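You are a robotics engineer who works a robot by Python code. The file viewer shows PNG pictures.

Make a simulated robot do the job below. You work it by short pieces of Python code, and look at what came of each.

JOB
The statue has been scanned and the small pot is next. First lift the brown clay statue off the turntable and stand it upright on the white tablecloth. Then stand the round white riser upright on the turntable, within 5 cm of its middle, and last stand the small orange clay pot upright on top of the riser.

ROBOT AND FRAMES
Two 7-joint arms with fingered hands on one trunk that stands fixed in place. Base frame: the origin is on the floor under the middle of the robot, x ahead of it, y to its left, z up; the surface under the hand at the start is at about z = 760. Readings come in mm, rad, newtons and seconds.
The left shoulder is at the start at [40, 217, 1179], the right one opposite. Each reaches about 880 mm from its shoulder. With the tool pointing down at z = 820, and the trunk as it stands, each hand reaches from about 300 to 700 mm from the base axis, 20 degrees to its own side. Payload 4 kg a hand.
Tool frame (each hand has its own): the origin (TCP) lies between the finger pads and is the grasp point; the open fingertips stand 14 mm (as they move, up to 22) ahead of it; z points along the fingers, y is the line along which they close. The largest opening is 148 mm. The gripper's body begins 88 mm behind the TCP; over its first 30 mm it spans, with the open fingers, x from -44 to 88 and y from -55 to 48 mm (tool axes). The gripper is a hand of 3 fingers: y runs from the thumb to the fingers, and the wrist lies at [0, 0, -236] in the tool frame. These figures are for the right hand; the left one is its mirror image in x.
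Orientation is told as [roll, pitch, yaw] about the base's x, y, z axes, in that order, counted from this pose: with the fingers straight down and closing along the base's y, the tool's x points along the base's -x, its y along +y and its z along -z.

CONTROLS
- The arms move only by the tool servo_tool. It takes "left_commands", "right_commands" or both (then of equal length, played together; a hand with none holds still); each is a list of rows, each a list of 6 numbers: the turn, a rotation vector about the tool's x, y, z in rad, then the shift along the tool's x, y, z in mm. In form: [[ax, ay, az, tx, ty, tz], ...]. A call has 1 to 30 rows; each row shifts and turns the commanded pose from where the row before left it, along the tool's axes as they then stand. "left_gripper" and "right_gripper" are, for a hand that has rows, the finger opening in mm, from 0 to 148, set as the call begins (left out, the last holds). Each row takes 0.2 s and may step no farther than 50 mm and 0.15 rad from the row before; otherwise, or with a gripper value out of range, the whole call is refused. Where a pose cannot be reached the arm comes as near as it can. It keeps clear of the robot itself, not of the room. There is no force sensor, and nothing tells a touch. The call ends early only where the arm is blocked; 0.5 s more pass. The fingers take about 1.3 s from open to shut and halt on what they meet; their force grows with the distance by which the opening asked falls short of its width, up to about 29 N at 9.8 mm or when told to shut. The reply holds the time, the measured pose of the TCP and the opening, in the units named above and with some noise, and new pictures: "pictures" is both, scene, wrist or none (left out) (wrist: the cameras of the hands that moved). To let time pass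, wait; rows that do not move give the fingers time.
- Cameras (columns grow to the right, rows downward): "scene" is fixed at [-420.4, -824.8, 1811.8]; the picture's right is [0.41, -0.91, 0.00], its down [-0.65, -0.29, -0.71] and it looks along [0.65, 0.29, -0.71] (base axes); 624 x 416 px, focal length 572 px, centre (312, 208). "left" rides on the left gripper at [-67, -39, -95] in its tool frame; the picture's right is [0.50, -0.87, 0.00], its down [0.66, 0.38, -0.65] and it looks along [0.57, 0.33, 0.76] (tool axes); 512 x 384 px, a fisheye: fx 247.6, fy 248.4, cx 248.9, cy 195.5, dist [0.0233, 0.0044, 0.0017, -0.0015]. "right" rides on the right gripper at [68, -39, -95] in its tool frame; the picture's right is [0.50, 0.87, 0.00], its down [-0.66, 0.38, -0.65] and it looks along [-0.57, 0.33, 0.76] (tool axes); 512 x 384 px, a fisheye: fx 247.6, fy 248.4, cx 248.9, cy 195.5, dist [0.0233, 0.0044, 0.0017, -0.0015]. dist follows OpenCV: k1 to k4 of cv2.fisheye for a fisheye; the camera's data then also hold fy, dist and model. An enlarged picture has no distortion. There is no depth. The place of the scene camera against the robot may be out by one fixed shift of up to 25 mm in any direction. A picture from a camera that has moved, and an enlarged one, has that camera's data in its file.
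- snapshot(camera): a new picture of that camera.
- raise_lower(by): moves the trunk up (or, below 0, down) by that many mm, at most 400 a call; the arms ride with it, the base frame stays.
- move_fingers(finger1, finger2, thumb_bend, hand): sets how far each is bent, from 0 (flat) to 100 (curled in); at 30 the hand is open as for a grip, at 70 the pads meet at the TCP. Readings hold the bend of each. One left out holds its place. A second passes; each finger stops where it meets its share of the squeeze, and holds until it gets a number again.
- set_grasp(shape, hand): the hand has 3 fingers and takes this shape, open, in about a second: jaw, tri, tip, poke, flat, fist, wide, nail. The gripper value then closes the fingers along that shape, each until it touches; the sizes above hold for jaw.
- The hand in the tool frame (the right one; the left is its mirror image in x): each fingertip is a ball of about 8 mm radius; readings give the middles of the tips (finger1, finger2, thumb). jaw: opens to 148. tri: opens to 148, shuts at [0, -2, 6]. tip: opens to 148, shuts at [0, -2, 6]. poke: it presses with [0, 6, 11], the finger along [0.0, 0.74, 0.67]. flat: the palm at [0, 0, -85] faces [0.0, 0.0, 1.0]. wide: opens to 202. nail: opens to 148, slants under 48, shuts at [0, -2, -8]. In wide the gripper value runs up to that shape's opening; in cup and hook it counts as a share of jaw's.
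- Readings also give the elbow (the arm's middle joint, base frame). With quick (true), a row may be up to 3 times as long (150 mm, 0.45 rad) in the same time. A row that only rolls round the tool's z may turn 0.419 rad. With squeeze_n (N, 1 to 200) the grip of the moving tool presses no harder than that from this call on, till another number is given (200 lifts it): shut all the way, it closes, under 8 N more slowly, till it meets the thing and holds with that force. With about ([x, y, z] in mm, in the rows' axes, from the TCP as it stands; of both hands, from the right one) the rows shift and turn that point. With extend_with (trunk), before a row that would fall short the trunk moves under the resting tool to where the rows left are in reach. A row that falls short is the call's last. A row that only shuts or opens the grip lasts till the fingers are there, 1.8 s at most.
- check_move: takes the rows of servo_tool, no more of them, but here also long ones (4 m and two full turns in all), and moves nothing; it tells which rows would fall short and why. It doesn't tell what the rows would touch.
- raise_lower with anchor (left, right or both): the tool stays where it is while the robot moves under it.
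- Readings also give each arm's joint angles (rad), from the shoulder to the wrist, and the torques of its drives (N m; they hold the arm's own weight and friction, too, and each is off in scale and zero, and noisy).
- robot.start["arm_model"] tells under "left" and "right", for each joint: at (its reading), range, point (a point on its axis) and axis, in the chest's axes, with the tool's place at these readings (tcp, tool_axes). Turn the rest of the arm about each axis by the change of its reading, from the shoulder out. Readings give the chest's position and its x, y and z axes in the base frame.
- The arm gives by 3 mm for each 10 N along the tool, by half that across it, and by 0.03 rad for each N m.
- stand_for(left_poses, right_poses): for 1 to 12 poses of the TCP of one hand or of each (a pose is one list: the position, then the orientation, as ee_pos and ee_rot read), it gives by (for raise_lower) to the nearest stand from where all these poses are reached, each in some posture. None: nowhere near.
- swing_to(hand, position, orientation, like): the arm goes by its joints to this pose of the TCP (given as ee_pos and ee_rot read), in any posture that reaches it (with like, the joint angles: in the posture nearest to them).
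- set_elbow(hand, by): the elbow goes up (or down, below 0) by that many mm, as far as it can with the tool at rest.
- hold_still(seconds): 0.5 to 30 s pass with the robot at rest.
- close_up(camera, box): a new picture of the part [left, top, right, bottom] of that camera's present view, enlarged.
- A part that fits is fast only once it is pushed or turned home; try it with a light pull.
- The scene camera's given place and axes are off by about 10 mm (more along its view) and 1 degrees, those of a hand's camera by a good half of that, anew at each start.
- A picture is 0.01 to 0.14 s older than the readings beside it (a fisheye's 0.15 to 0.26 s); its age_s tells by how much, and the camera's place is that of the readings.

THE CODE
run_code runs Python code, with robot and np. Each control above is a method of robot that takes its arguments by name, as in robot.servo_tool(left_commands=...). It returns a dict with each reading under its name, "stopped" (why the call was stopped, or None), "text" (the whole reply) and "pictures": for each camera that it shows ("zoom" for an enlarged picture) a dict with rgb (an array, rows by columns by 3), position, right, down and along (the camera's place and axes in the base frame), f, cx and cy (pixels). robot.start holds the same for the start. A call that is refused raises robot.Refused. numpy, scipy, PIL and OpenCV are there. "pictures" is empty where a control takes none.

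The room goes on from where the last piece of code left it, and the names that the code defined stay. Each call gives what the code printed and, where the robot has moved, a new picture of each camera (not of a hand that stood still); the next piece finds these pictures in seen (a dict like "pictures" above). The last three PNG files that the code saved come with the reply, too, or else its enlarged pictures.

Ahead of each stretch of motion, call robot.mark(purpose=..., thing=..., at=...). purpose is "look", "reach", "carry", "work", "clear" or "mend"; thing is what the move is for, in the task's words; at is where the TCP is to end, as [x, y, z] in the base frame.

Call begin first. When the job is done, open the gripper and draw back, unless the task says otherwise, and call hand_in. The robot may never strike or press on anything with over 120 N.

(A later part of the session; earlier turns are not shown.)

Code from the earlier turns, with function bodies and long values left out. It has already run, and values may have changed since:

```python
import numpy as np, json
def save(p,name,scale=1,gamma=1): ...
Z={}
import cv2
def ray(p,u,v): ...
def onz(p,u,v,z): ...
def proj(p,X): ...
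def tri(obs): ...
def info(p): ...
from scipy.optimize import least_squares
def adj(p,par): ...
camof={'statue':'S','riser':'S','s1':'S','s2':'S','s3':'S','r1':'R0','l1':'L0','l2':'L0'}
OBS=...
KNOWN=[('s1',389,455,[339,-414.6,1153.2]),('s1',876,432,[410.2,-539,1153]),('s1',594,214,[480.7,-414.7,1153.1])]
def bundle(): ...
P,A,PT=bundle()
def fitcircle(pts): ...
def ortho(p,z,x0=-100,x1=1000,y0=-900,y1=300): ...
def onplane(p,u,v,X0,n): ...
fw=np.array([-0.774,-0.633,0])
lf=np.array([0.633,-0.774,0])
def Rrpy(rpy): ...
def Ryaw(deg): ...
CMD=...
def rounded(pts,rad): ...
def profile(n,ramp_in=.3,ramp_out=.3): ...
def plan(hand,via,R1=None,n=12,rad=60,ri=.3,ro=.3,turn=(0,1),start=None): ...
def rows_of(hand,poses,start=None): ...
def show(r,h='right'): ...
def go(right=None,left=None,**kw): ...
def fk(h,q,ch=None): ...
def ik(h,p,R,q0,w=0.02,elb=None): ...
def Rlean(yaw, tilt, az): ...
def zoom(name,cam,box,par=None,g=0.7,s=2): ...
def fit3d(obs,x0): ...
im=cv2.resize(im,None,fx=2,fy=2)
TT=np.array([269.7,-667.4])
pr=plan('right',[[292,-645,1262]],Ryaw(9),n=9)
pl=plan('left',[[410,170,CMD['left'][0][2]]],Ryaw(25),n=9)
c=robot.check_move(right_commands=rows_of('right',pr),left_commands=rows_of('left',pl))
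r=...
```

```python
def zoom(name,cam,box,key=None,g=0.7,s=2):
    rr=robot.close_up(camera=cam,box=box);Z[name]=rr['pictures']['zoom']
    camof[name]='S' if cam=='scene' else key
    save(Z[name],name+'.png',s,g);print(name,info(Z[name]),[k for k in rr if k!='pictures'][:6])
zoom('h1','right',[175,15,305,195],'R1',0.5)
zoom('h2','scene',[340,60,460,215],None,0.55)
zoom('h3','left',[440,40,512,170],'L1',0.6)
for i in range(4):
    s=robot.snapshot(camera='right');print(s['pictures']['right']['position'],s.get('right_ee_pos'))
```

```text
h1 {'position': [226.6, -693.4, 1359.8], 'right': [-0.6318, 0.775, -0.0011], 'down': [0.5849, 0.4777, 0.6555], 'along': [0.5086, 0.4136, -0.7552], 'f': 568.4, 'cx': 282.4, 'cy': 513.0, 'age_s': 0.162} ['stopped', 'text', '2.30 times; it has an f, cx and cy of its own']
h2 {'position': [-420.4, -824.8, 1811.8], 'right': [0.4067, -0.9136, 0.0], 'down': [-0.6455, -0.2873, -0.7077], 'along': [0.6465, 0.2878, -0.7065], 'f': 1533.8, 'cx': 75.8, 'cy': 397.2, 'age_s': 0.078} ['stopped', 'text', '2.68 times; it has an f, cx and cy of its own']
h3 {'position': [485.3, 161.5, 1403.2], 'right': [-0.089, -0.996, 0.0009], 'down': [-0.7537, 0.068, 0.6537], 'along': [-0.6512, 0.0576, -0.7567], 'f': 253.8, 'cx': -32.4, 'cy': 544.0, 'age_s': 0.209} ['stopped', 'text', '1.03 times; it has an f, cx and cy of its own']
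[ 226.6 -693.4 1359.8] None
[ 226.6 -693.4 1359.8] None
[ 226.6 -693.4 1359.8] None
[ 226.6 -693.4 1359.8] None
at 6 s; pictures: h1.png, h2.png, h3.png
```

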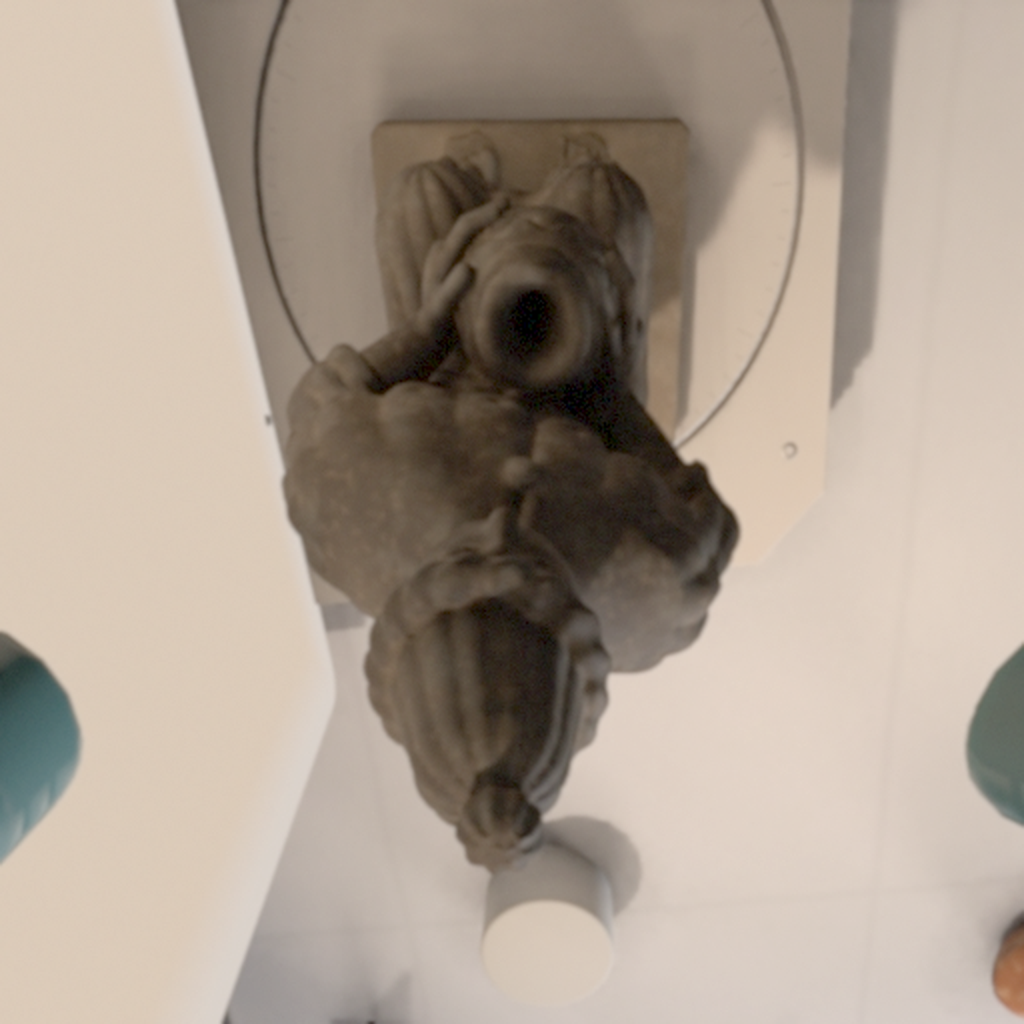

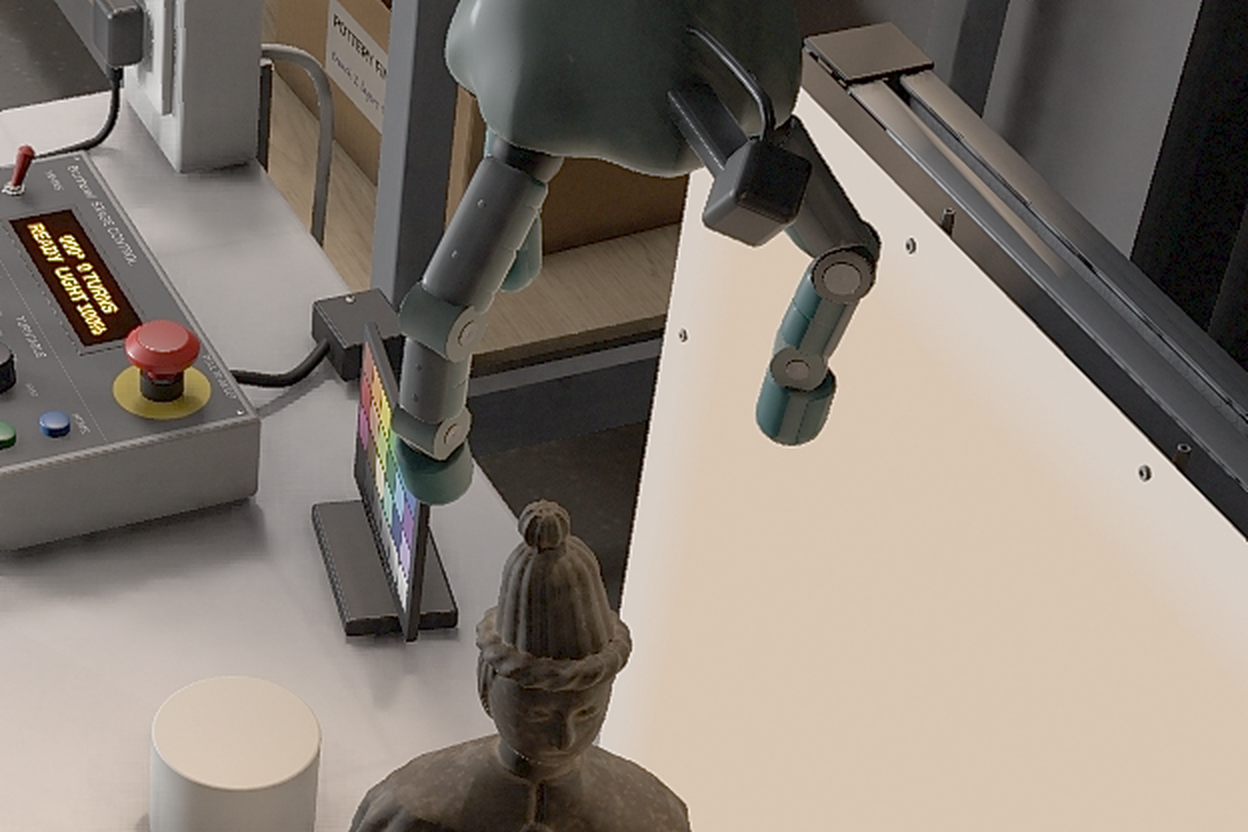

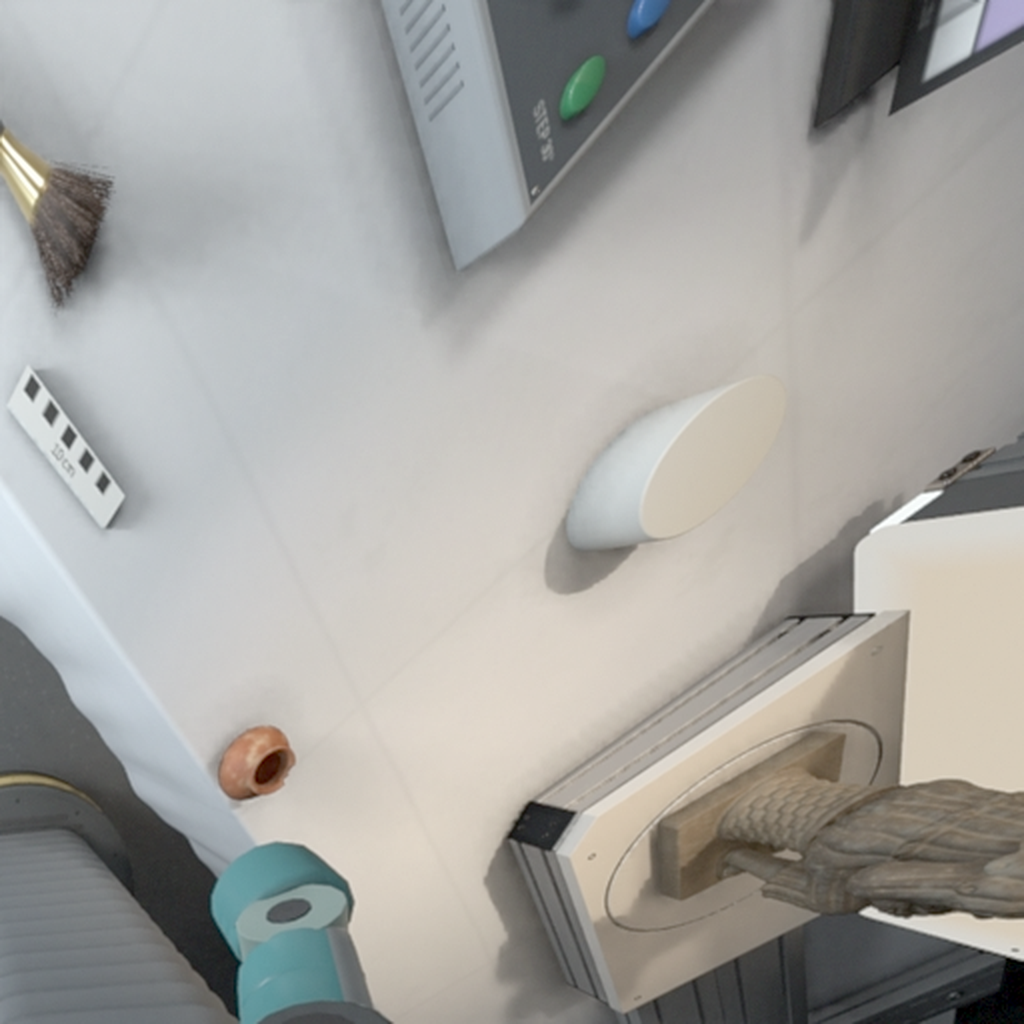

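```python
zoom('h4','right',[150,130,390,300],'R1',0.7)
def adjc(p,par):
    R=np.array([p['right'],p['down'],p['along']]).T
    return adj(p,np.r_[R@par[:3],R@par[3:6]])
OBS['knob']=[('s4',624,73),('h1',497,822)]
OBS['risertop'].append(('h1',547,952))
OBS['screw1']+=[('h1',789,450),('h3',592,856),('r2',999,394)]
OBS['screw2'].append(('h3',637,998))
OBS['bc2'].append(('h1',685,123))
OBS['bc3']=[('s3',718,285),('h1',376,125)]
OBS['lap']=[('s4',620,712),('h1',528,322)]
OBS['button']=[('s4',612,514),('h1',516,470)]
OBS['potmouth'].append(('h3',273,768))
OBS['green'].append(('h3',584,87))
OBS['sc1'].append(('h3',8,404));OBS['sc2'].append(('h3',124,497))
OBS['crease'].append(('h3',363,706))
OBS['pscrew']=[('r2',282,893),('h2',683,335)]
def tips(r,h='right'):
    return np.array(r[h+'_ee_pos'])+np.array(r[h+'_fingertips'])@Rrpy(r[h+'_ee_rot']).T
tp=tips(r);r_pre=r
KNOWN+=[('h2',436,478,tp[0]),('h2',791,418,tp[2])]
def bundle(verbose=True):
    cams=sorted(set(camof.values())|{'mR','mL'}); names=list(OBS)
    x0=np.concatenate([np.zeros(6*len(cams))]+[tri([(Z[c],u/2,v/2) for c,u,v in OBS[n]])[0] for n in names])
    def mk(P,keys): return {k:(adj(Z[k],P['S']) if camof[k]=='S' else adj(adjc(Z[k],P['m'+camof[k][0]]),P[camof[k]])) for k in keys}
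    used={c for n in names for c,u,v in OBS[n]}|{k[0] for k in KNOWN}
    def res(x):
        r=[];P={c:x[6*i:6*i+6] for i,c in enumerate(cams)};A=mk(P,used)
        for c in cams:
            a,b=(18,.012) if c=='S' else ((3.5,.008) if c[0]=='m' else (1.5,.002))
            r+=list(P[c][:3]/a)+list(P[c][3:]/b)
        for j,n in enumerate(names):
            X=x[6*len(cams)+3*j:][:3]
            for c,u,v in OBS[n]: r+=list((proj(A[c],X)-np.array([u,v])/2)/1.2)
        for c,u,v,X in KNOWN: r+=list((proj(A[c],X)-np.array([u,v])/2)/3)
        return np.array(r)
    s=least_squares(res,x0,loss='soft_l1',x_scale='jac')
    P={c:s.x[6*i:6*i+6] for i,c in enumerate(cams)};A=mk(P,camof)
    PT={n:s.x[6*len(cams)+3*j:][:3] for j,n in enumerate(names)}
    for c in cams: print(c,P[c][:3],np.degrees(P[c][3:]).round(2).tolist())
    for n in names: print(n,PT[n],[round(float(np.linalg.norm(proj(A[c],PT[n])-np.array([u,v])/2)),1) for c,u,v in OBS[n]])
    print([ (proj(A[c],X)-np.array([u,v])/2).round(1).tolist() for c,u,v,X in KNOWN])
    return P,A,PT
P,A,PT=bundle()
print('brim',*fit3d({'s4':[(529,230),(748,240),(640,300),(570,285),(715,285),(560,188),(725,195)],'h1':[(365,675),(610,670),(490,555),(400,590),(575,600),(395,740),(590,735)]},[295,-643,1150,25]))
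print('nose',tri([(A['s4'],651/2,383/2),(A['h1'],250,255)]))
```

```text
h4 {'position': [226.6, -693.4, 1359.8], 'right': [-0.6318, 0.775, -0.0011], 'down': [0.5849, 0.4777, 0.6555], 'along': [0.5086, 0.4136, -0.7552], 'f': 455.8, 'cx': 203.2, 'cy': 210.4, 'age_s': 0.162} ['stopped', 'text', '1.84 times; it has an f, cx and cy of its own']
L0 [-0.5  0.5  1. ] [-0.01, 0.05, 0.0]
L1 [ 1.  -0.3 -0.4] [-0.0, -0.05, 0.0]
R0 [-0.7  0.1  0.3] [-0.01, 0.06, 0.02]
R1 [ 0.6  0.7 -0.3] [0.01, -0.03, 0.0]
S [-4.8 -1.8 -9.6] [-0.18, -0.61, 0.5]
mL [ 0.2  0.9 -3.7] [0.17, 0.71, 0.25]
mR [4.4 1.4 1.1] [0.35, 0.46, -0.24]
potmouth [ 374.4 -168.4  829. ] [0.4, 0.9, 0.1, 0.4]
brush [788.6 168.5 760.9] [0.0, 0.2, 0.4]
sc1 [627.9  83.9 767.4] [0.3, 0.2, 1.0, 0.6]
sc2 [572.6 -13.3 766.8] [0.6, 0.6, 0.6, 0.7]
tcorner [760.1 260.4 758.4] [0.2, 0.1, 0.5]
green [ 700.1 -235.8  819.8] [0.6, 0.5, 0.5]
blue [ 726.4 -253.9  814.5] [0.0, 0.1]
red [ 772.  -294.8  850.3] [0.0, 0.1]
risertop [ 543.9 -436.1  819.2] [0.2, 0.7, 0.3]
screw1 [ 262.9 -534.3  840.4] [0.4, 0.1, 0.7, 0.1, 0.5]
screw2 [  71.1 -727.2  841.2] [0.0, 0.1, 0.2]
bc1 [ 289.8 -576.8  863. ] [0.6, 0.4]
bc2 [ 213.4 -642.8  859.6] [1.4, 0.7, 0.9]
crease [ 409.8 -280.3  763. ] [0.5, 0.3, 1.1, 0.4]
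boxc [ 665.3 -229.7  811.2] [0.8, 1.8]
knob [ 312.1 -631.6 1184.9] [0.5, 0.4]
bc3 [ 281.8 -725.5  861.7] [1.8, 1.0]
lap [ 271.2 -661.5 1026.3] [0.3, 0.3]
button [ 290.3 -648.4 1071.2] [0.7, 0.7]
pscrew [ 489.5 -627.9 1139.9] [0.2, 0.2]
[[0.7, 0.6], [-0.8, 0.2], [-1.0, -0.6], [2.3, -1.8], [-4.8, -0.2]]
brim [ 307.9 -640.3 1144.1   24. ] [ 0.5  1.7 -0.6  0.8  0.5 -1.9  1.5 -0.6  1.  -0.6 -1.5 -0.6 -0.7  0.7]
nose (array([ 287.7, -653.4, 1118.8]), [0.3, 0.3])
at 6 s; pictures: h4.png
```

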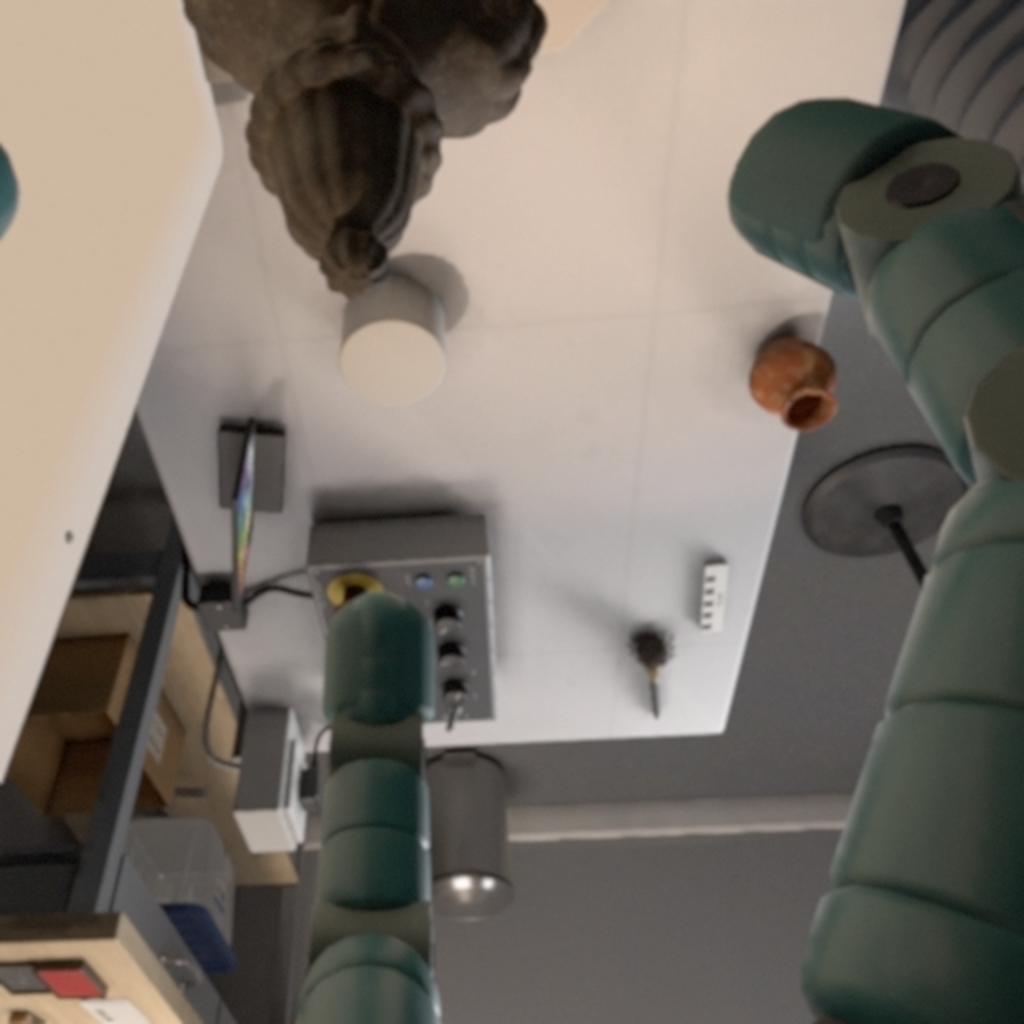

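```python
def overlay(p,curves=(),balls=(),g=.6,s=2):
    im=(255*(np.array(p['rgb'])/255.)**g).astype(np.uint8);im=cv2.resize(im,None,fx=s,fy=s,interpolation=cv2.INTER_CUBIC)
    for C in curves: cv2.polylines(im,[np.array([proj(p,x)*s for x in C]).round().astype(np.int32)],False,(0,255,0),1)
    for X,rad in balls:
        o=np.array(p['position']);d=(X-o)/np.linalg.norm(X-o);a=np.cross(d,[.3,.5,.8]);a/=np.linalg.norm(a);b=np.cross(d,a)
        cv2.polylines(im,[np.array([proj(p,X+rad*(np.cos(t)*a+np.sin(t)*b))*s for t in np.linspace(0,6.29,40)]).round().astype(np.int32)],False,(255,255,0),1)
    return im
def circ(c,z,r): return [[c[0]+r*np.cos(a),c[1]+r*np.sin(a),z] for a in np.linspace(0,6.29,60)]
RC=adj(adjc(seen['right'],P['mR']),P['R1'])
HC=np.array([307.5,-640.]);
save(overlay(RC,[circ(HC,1144,25),circ(TT,840,100.5)],[(t,8) for t in tp]),'a.png')
save(overlay(A['h2'],[circ(HC,1144,25),circ(HC,1120,22)],[(t,8) for t in tp]),'b.png')
for u,v in [(330,20),(405,100),(470,200),(525,255)]:
    Y=onplane(A['r2'],u/2,v/2,[*HC,0],lf);print(Y,'behind head axis',round(-(Y-[*HC,0])@fw,1))
```

```text
[ 332.7 -619.4 1096.5] behind head axis 32.5
[ 334.4 -618.  1086.3] behind head axis 34.8
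[ 340.3 -613.1 1080.6] behind head axis 42.4
[ 342.2 -611.6 1068.9] behind head axis 44.9
at 6 s; pictures: a.png, b.png
```

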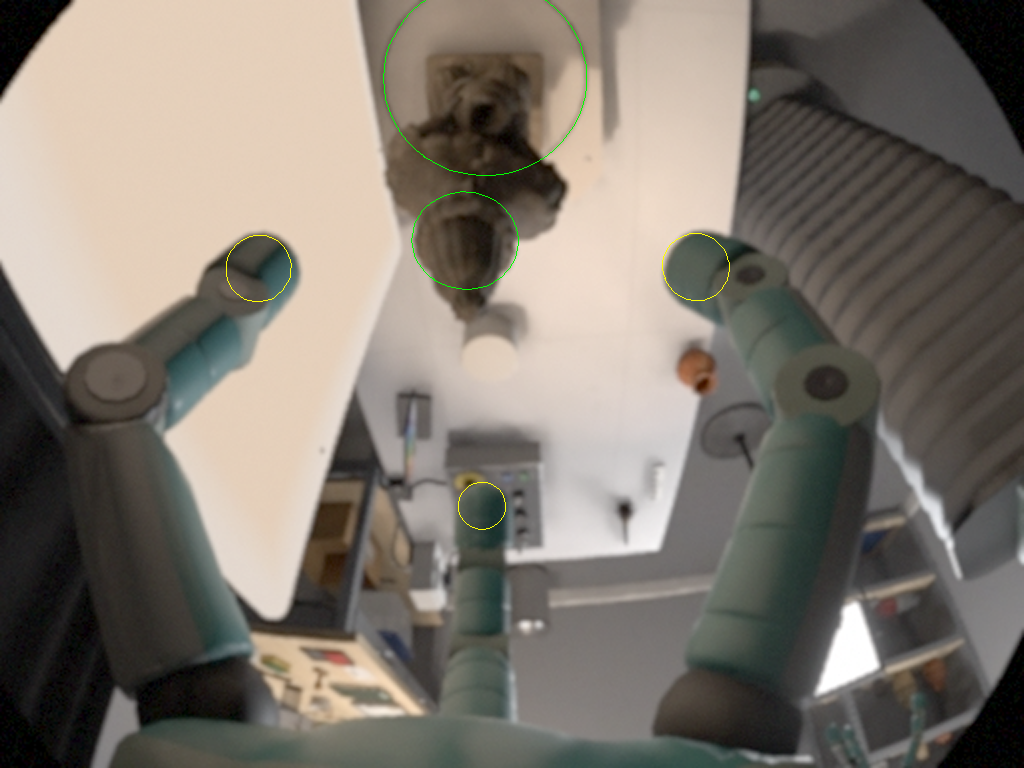

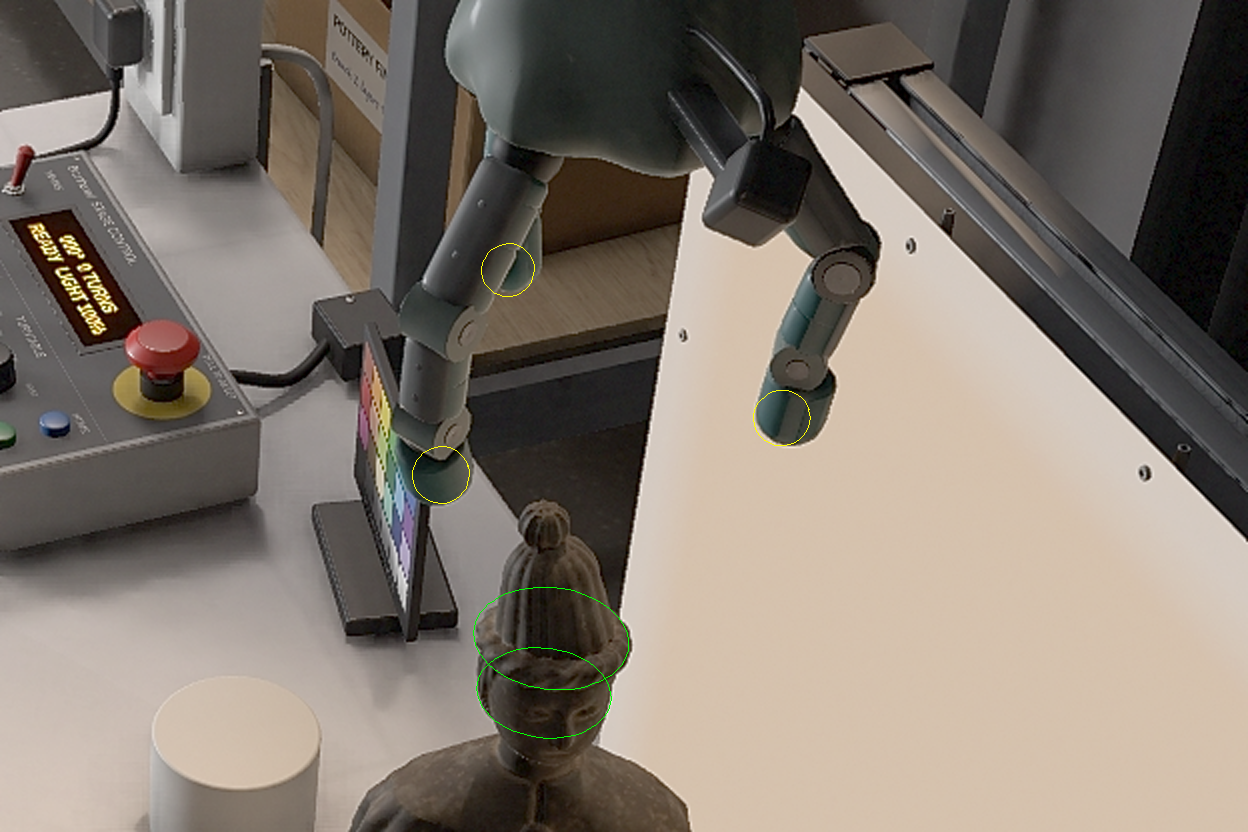

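```python
CMD['right']=(np.array([289.6,-643.1,1264.7]),Rrpy([0,0,0.159]))
robot.mark(purpose='reach',thing='brown clay statue',at=[308,-639.5,1121])
pr=plan('right',[[308,-639.5,1225],[308,-639.5,1121]],Ryaw(9),n=9,rad=30,ro=.5)
r=go(right=pr)
zoom('g1','scene',[335,115,445,225],None,0.55)
zoom('g2','right',[120,60,390,330],'R2',0.6)
```

```text
t 7.7 stopped None
   right ee_pos [308.7, -641.7, 1122.2]
   right ee_rot [0.001, -0.002, 0.162]
   right opening 101.8
   right bend [42.0, 42.0, 44.0]
   right fingertips [[51.4, 30.0, 6.7], [-51.3, 29.8, 5.8], [-0.5, -60.1, 6.1]]
   right joint angles [1.733, 0.347, 1.564, 1.574, 0.841, 1.847, -1.093]
   right joint torques [8.99, -0.93, -8.73, -0.11, -0.03, -0.24, 0.18]
   right elbow [370.1, -369.5, 1368.7]
   chest [5.6, -1.6, 1313.6] cmd [ 308.  -639.5 1121. ]
g1 {'position': [-420.4, -824.8, 1811.8], 'right': [0.4067, -0.9136, 0.0], 'down': [-0.6455, -0.2873, -0.7077], 'along': [0.6465, 0.2878, -0.7065], 'f': 2161.2, 'cx': 17.0, 'cy': 351.7, 'age_s': 0.087} ['stopped', 'text', '3.78 times; it has an f, cx and cy of its own']
g2 {'position': [247.6, -692.9, 1216.7], 'right': [-0.6326, 0.7746, -0.0027], 'down': [0.5842, 0.4795, 0.6548], 'along': [0.5085, 0.4126, -0.7558], 'f': 378.7, 'cx': 241.6, 'cy': 257.0, 'age_s': 0.172} ['stopped', 'text', '1.53 times; it has an f, cx and cy of its own']
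at 8 s; pictures: scene, right, g1.png, g2.png
```

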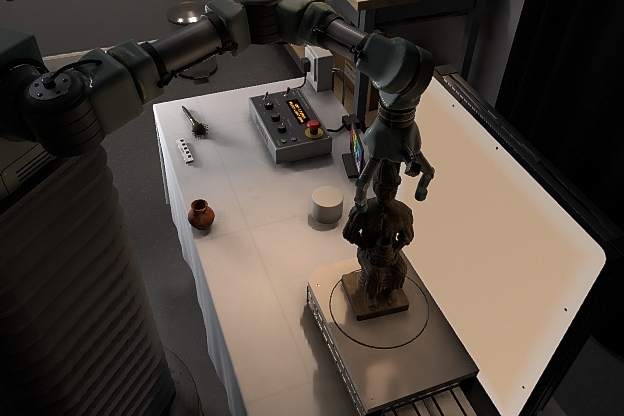

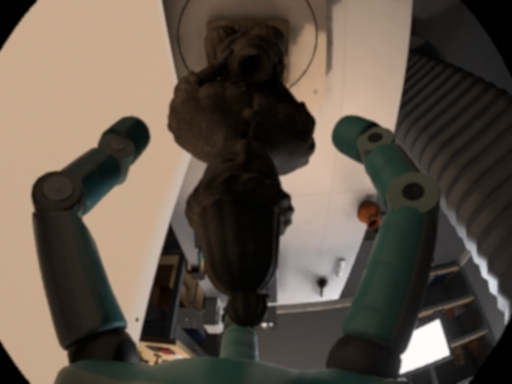

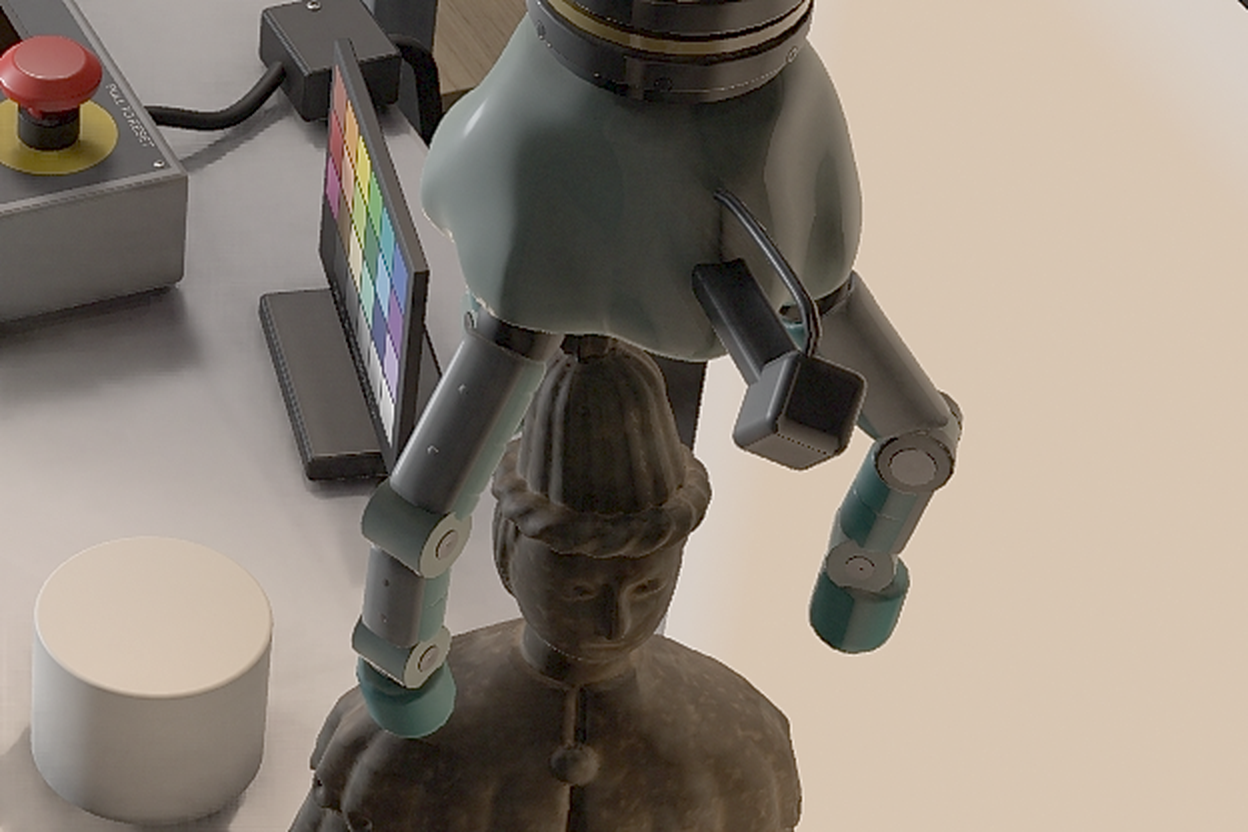

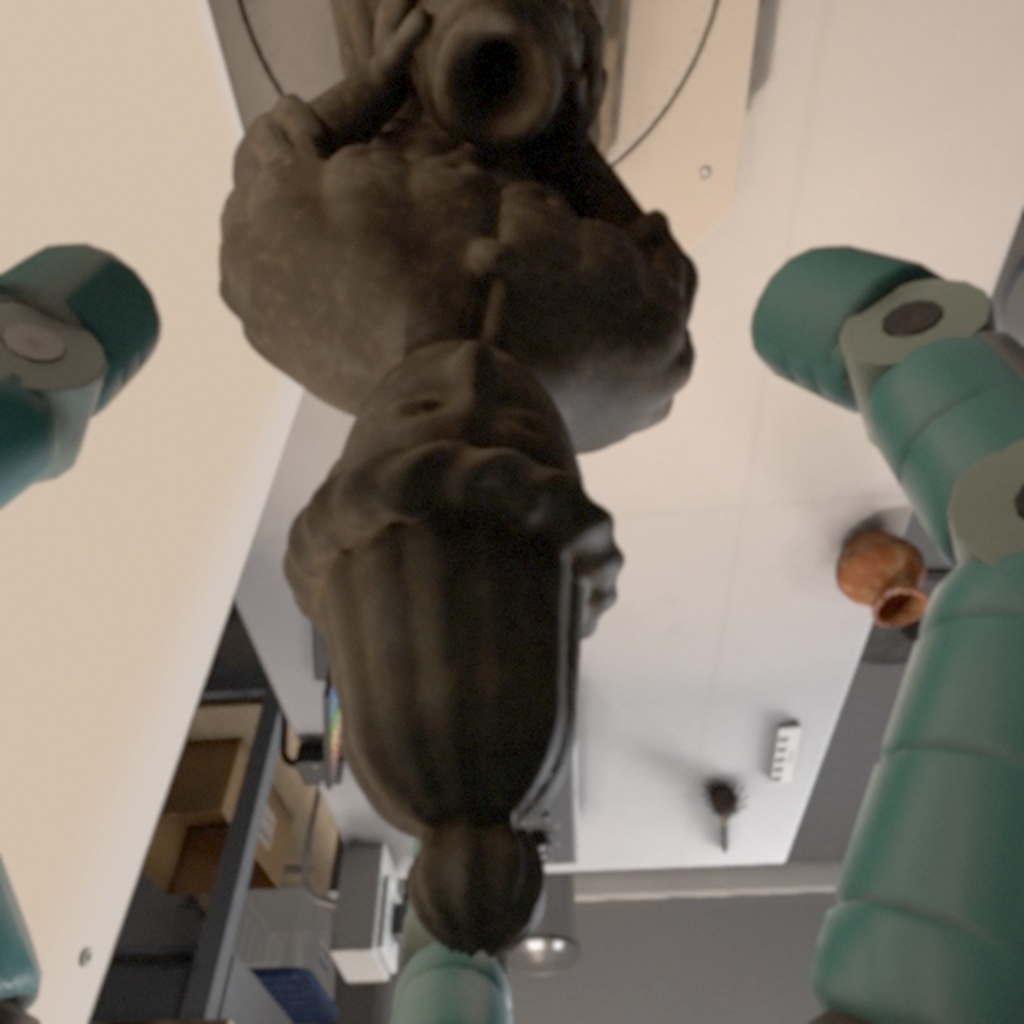

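```python
OBS['knob'].append(('g2',476,882));OBS['button'].append(('g2',482,256));OBS['lap'].append(('g2',486,76));OBS['screw1'].append(('g2',705,172))
OBS['potmouth']+=[('g2',899,608),('h4',809,409)];OBS['tcorner']+=[('g2',787,862),('h4',724,732)];OBS['pscrew']+=[('g2',85,957),('h4',68,537)]
OBS['brush']+=[('g2',725,851),('h4',657,715)];OBS['green'].append(('h4',456,580));OBS['blue'].append(('h4',424,582))
OBS['nose']=[('s4',651,383),('g2',473,345)]
P,A,PT=bundle()
b,res=fit3d({'s4':[(529,230),(748,240),(640,300),(570,285),(715,285),(560,188),(725,195)],'h1':[(365,675),(610,670),(490,555),(400,590),(575,600),(395,740),(590,735)],'g2':[(285,560),(623,560)]},[305,-643,1145,25])
print('brim',b,res)
if np.linalg.norm(b[:2]-[308.3,-640.5])<4 and abs(b[2]-1144)<5:
    r_open=r
    r=go(right=[CMD['right']],right_gripper=0)
    r_grip=r
    zoom('g3','scene',[335,115,445,225],None,0.55)
    zoom('g4','right',[120,60,390,330],'R2',0.6)
```

```text
L0 [-0.5  0.4  0.8] [-0.0, 0.04, 0.0]
L1 [ 0.9 -0.2 -0.2] [-0.01, -0.05, 0.0]
R0 [-0.4 -0.  -0.4] [-0.01, 0.04, 0.07]
R1 [ 1.5 -0.  -0.6] [-0.03, -0.02, 0.0]
R2 [-0.6  0.9  1.7] [0.05, 0.01, -0.04]
S [ -8.6  -2.2 -12. ] [-0.3, -0.89, 0.58]
mL [ 0.1  0.9 -4.7] [0.25, 0.68, 0.17]
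mR [3.4 3.3 1.2] [0.43, 0.47, -0.14]
potmouth [ 375.4 -168.6  828. ] [0.3, 1.0, 0.1, 0.5, 0.1, 0.8]
brush [791.7 170.5 759.3] [0.3, 0.1, 0.4, 0.1, 0.6]
sc1 [629.9  84.7 766.6] [0.3, 0.2, 1.0, 0.6]
sc2 [574.4 -12.9 766.1] [0.4, 0.6, 0.5, 0.7]
tcorner [762.6 262.2 757.5] [0.5, 0.2, 0.5, 0.2, 0.6]
green [ 702.1 -235.5  819.9] [0.5, 0.7, 0.4, 0.2]
blue [ 724.  -256.   818.9] [0.1, 0.3, 0.2]
red [ 764.1 -299.   859. ] [0.2, 0.3]
risertop [ 546.  -436.5  818.9] [0.3, 1.1, 0.8]
screw1 [ 264.5 -534.9  839.7] [0.9, 0.1, 1.0, 0.1, 0.3, 0.3]
screw2 [  72.4 -728.6  839.7] [0.2, 0.1, 0.3]
bc1 [ 291.3 -577.6  862.2] [0.6, 0.4]
bc2 [ 215.  -643.6  858.6] [1.1, 0.5, 0.7]
crease [ 411.5 -280.5  762.2] [0.3, 0.3, 0.8, 0.4]
boxc [ 666.1 -230.1  812.4] [0.7, 1.6]
knob [ 317.1 -630.6 1180.5] [0.5, 0.1, 0.3]
bc3 [ 283.6 -726.5  861. ] [1.8, 1.0]
lap [ 273.9 -662.3 1023.9] [1.5, 0.4, 2.6]
button [ 293.5 -648.7 1068.4] [1.5, 0.8, 0.4]
pscrew [ 490.2 -627.1 1141. ] [0.1, 1.3, 0.6, 0.6]
nose [ 290.3 -653.4 1116.4] [0.4, 0.2]
[[0.8, -0.1], [-1.0, 0.6], [-0.7, -0.1], [2.3, -2.9], [-5.1, -0.4]]
brim [ 311.4 -640.  1141.1   24.3] [ 0.5  1.4 -0.6  0.9  0.2 -2.   1.2 -0.2  0.7 -0.6 -1.2 -0.8 -0.4  0.4
 -0.1  0.7]
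t 11.5 stopped None
   right ee_pos [309.4, -641.7, 1120.2]
   right ee_rot [0.001, 0.0, 0.162]
   right opening 34.4
   right bend [61.0, 60.0, 61.0]
   right fingertips [[21.2, 11.8, 6.8], [-22.7, 13.7, 5.6], [-0.6, -23.6, 6.4]]
   right joint angles [1.73, 0.344, 1.564, 1.578, 0.843, 1.845, -1.093]
   right joint torques [10.51, -1.76, -11.2, -1.82, -0.21, 0.08, 0.25]
   right elbow [366.7, -368.2, 1369.6]
   chest [5.0, -2.4, 1312.5] cmd [ 308.  -639.5 1121. ]
g3 {'position': [-420.4, -824.8, 1811.8], 'right': [0.4067, -0.9136, 0.0], 'down': [-0.6455, -0.2873, -0.7077], 'along': [0.6465, 0.2878, -0.7065], 'f': 2161.2, 'cx': 17.0, 'cy': 351.7, 'age_s': 0.104} ['stopped', 'text', '3.78 times; it has an f, cx and cy of its own']
g4 {'position': [247.9, -691.2, 1215.3], 'right': [-0.6327, 0.7744, -0.0009], 'down': [0.5863, 0.4798, 0.6527], 'along': [0.5059, 0.4124, -0.7575], 'f': 378.7, 'cx': 241.6, 'cy': 257.0, 'age_s': 0.188} ['stopped', 'text', '1.53 times; it has an f, cx and cy of its own']
at 12 s; pictures: scene, right, g3.png, g4.png
```

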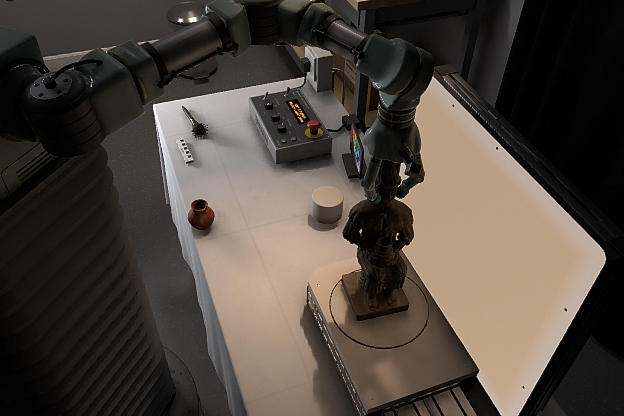

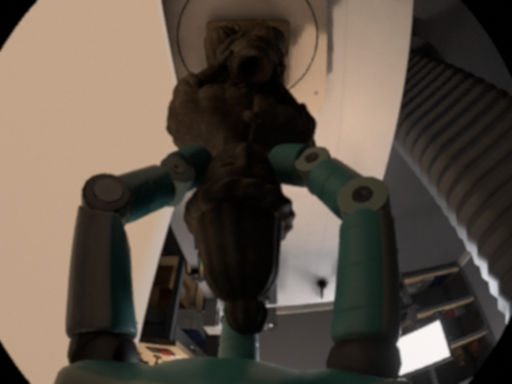

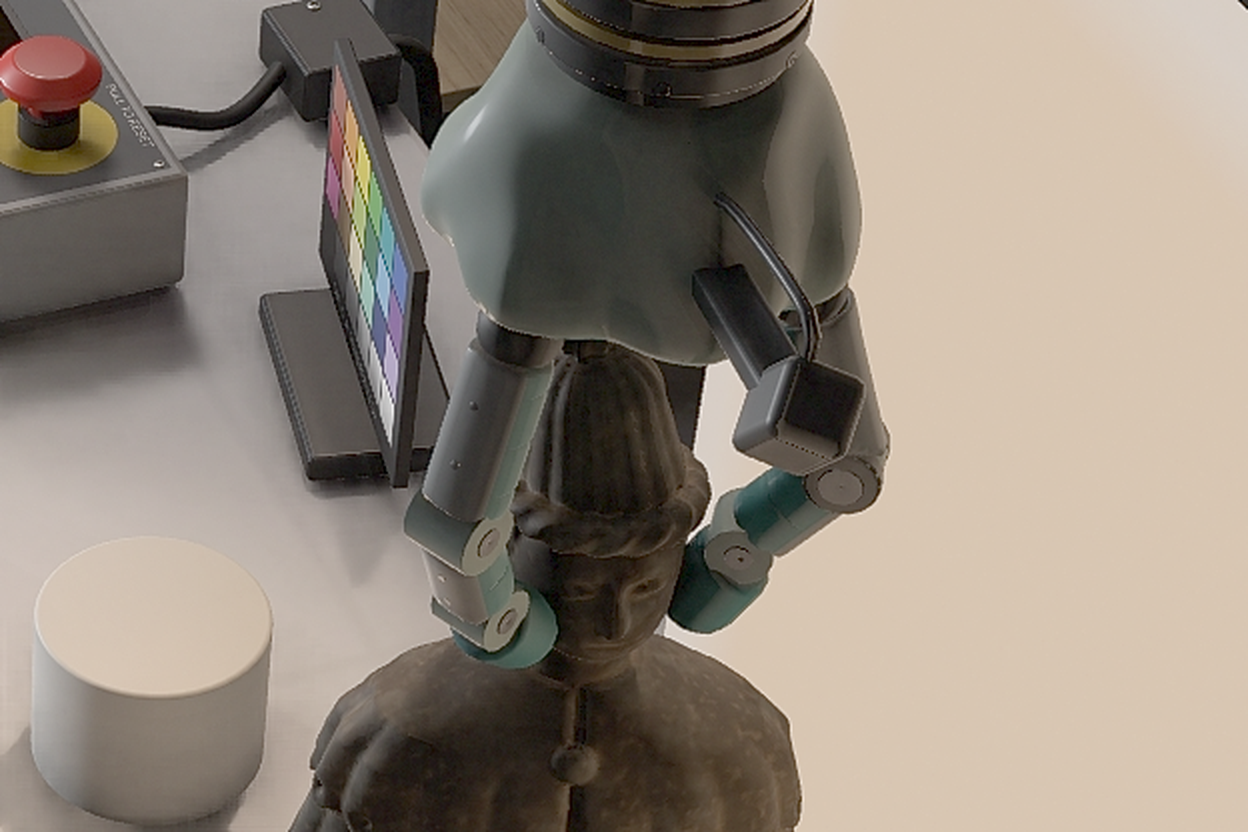

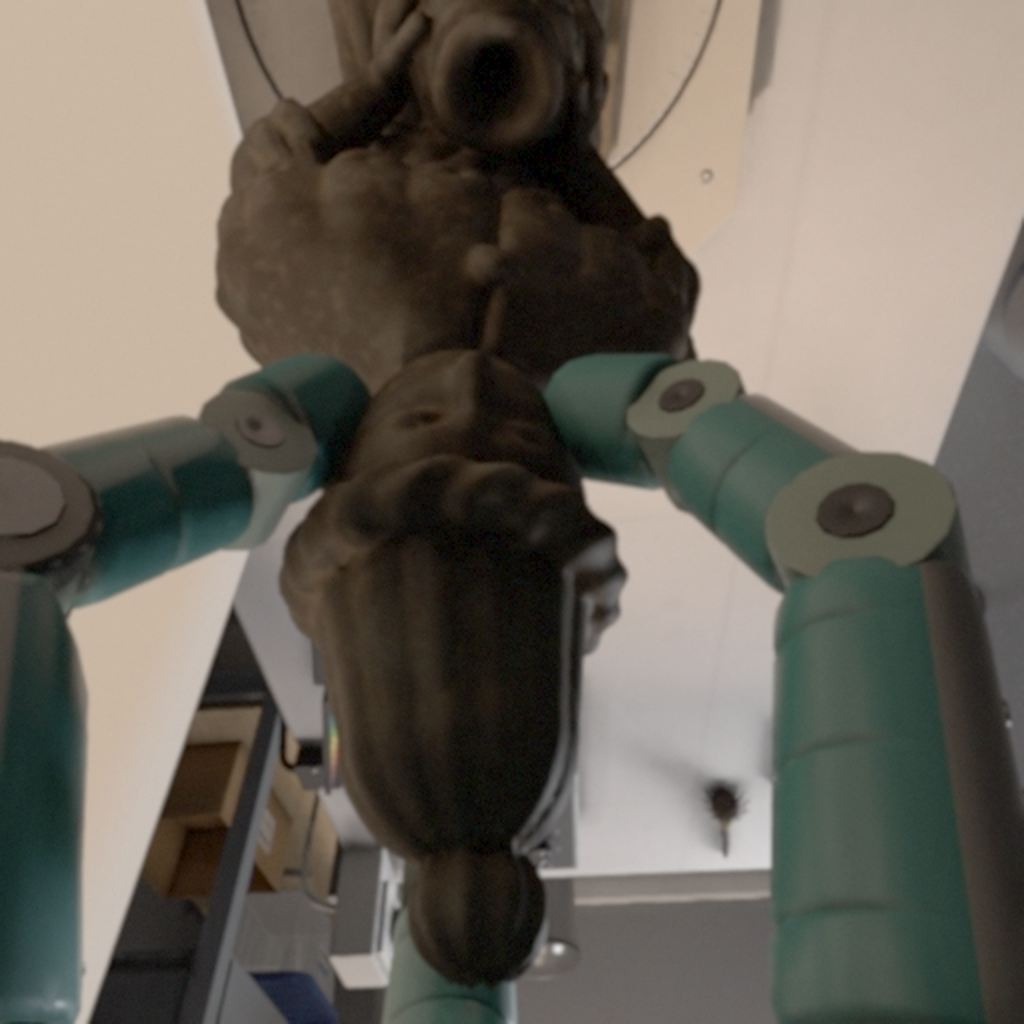

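```python
zoom('b0','scene',[325,255,435,350],None,0.6)
robot.mark(purpose='carry',thing='brown clay statue',at=[308,-639.5,1153])
r=go(right=plan('right',[[308,-639.5,1153]],n=6,ri=.6,ro=.4))
zoom('b1','scene',[325,255,435,350],None,0.6)
zoom('g5','right',[120,60,390,330],'R2',0.6)
```

```text
b0 {'position': [-420.4, -824.8, 1811.8], 'right': [0.4067, -0.9136, 0.0], 'down': [-0.6455, -0.2873, -0.7077], 'along': [0.6465, 0.2878, -0.7065], 'f': 2502.5, 'cx': 14.2, 'cy': -205.8, 'age_s': 0.104} ['stopped', 'text', '4.38 times; it has an f, cx and cy of its own']
t 13.8 stopped None
   right ee_pos [309.0, -640.5, 1153.7]
   right ee_rot [0.004, -0.002, 0.158]
   right opening 34.7
   right bend [61.0, 60.0, 61.0]
   right fingertips [[21.2, 11.8, 6.8], [-22.5, 12.8, 4.7], [-0.6, -23.6, 6.4]]
   right joint angles [1.808, 0.333, 1.52, 1.571, 0.754, 1.874, -1.094]
   right joint torques [11.86, -3.8, -15.17, -2.78, -0.11, -0.37, 0.17]
   right elbow [365.9, -365.8, 1392.8]
   chest [6.6, -2.9, 1313.7] cmd [ 308.  -639.5 1153. ]
b1 {'position': [-420.4, -824.8, 1811.8], 'right': [0.4067, -0.9136, 0.0], 'down': [-0.6455, -0.2873, -0.7077], 'along': [0.6465, 0.2878, -0.7065], 'f': 2502.5, 'cx': 14.2, 'cy': -205.8, 'age_s': 0.077} ['stopped', 'text', '4.38 times; it has an f, cx and cy of its own']
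g5 {'position': [248.6, -691.0, 1248.2], 'right': [-0.6303, 0.7763, 0.0034], 'down': [0.587, 0.4737, 0.6566], 'along': [0.5082, 0.4158, -0.7542], 'f': 378.7, 'cx': 241.6, 'cy': 257.0, 'age_s': 0.162} ['stopped', 'text', '1.53 times; it has an f, cx and cy of its own']
at 14 s; pictures: scene, right, b0.png, b1.png, g5.png
```

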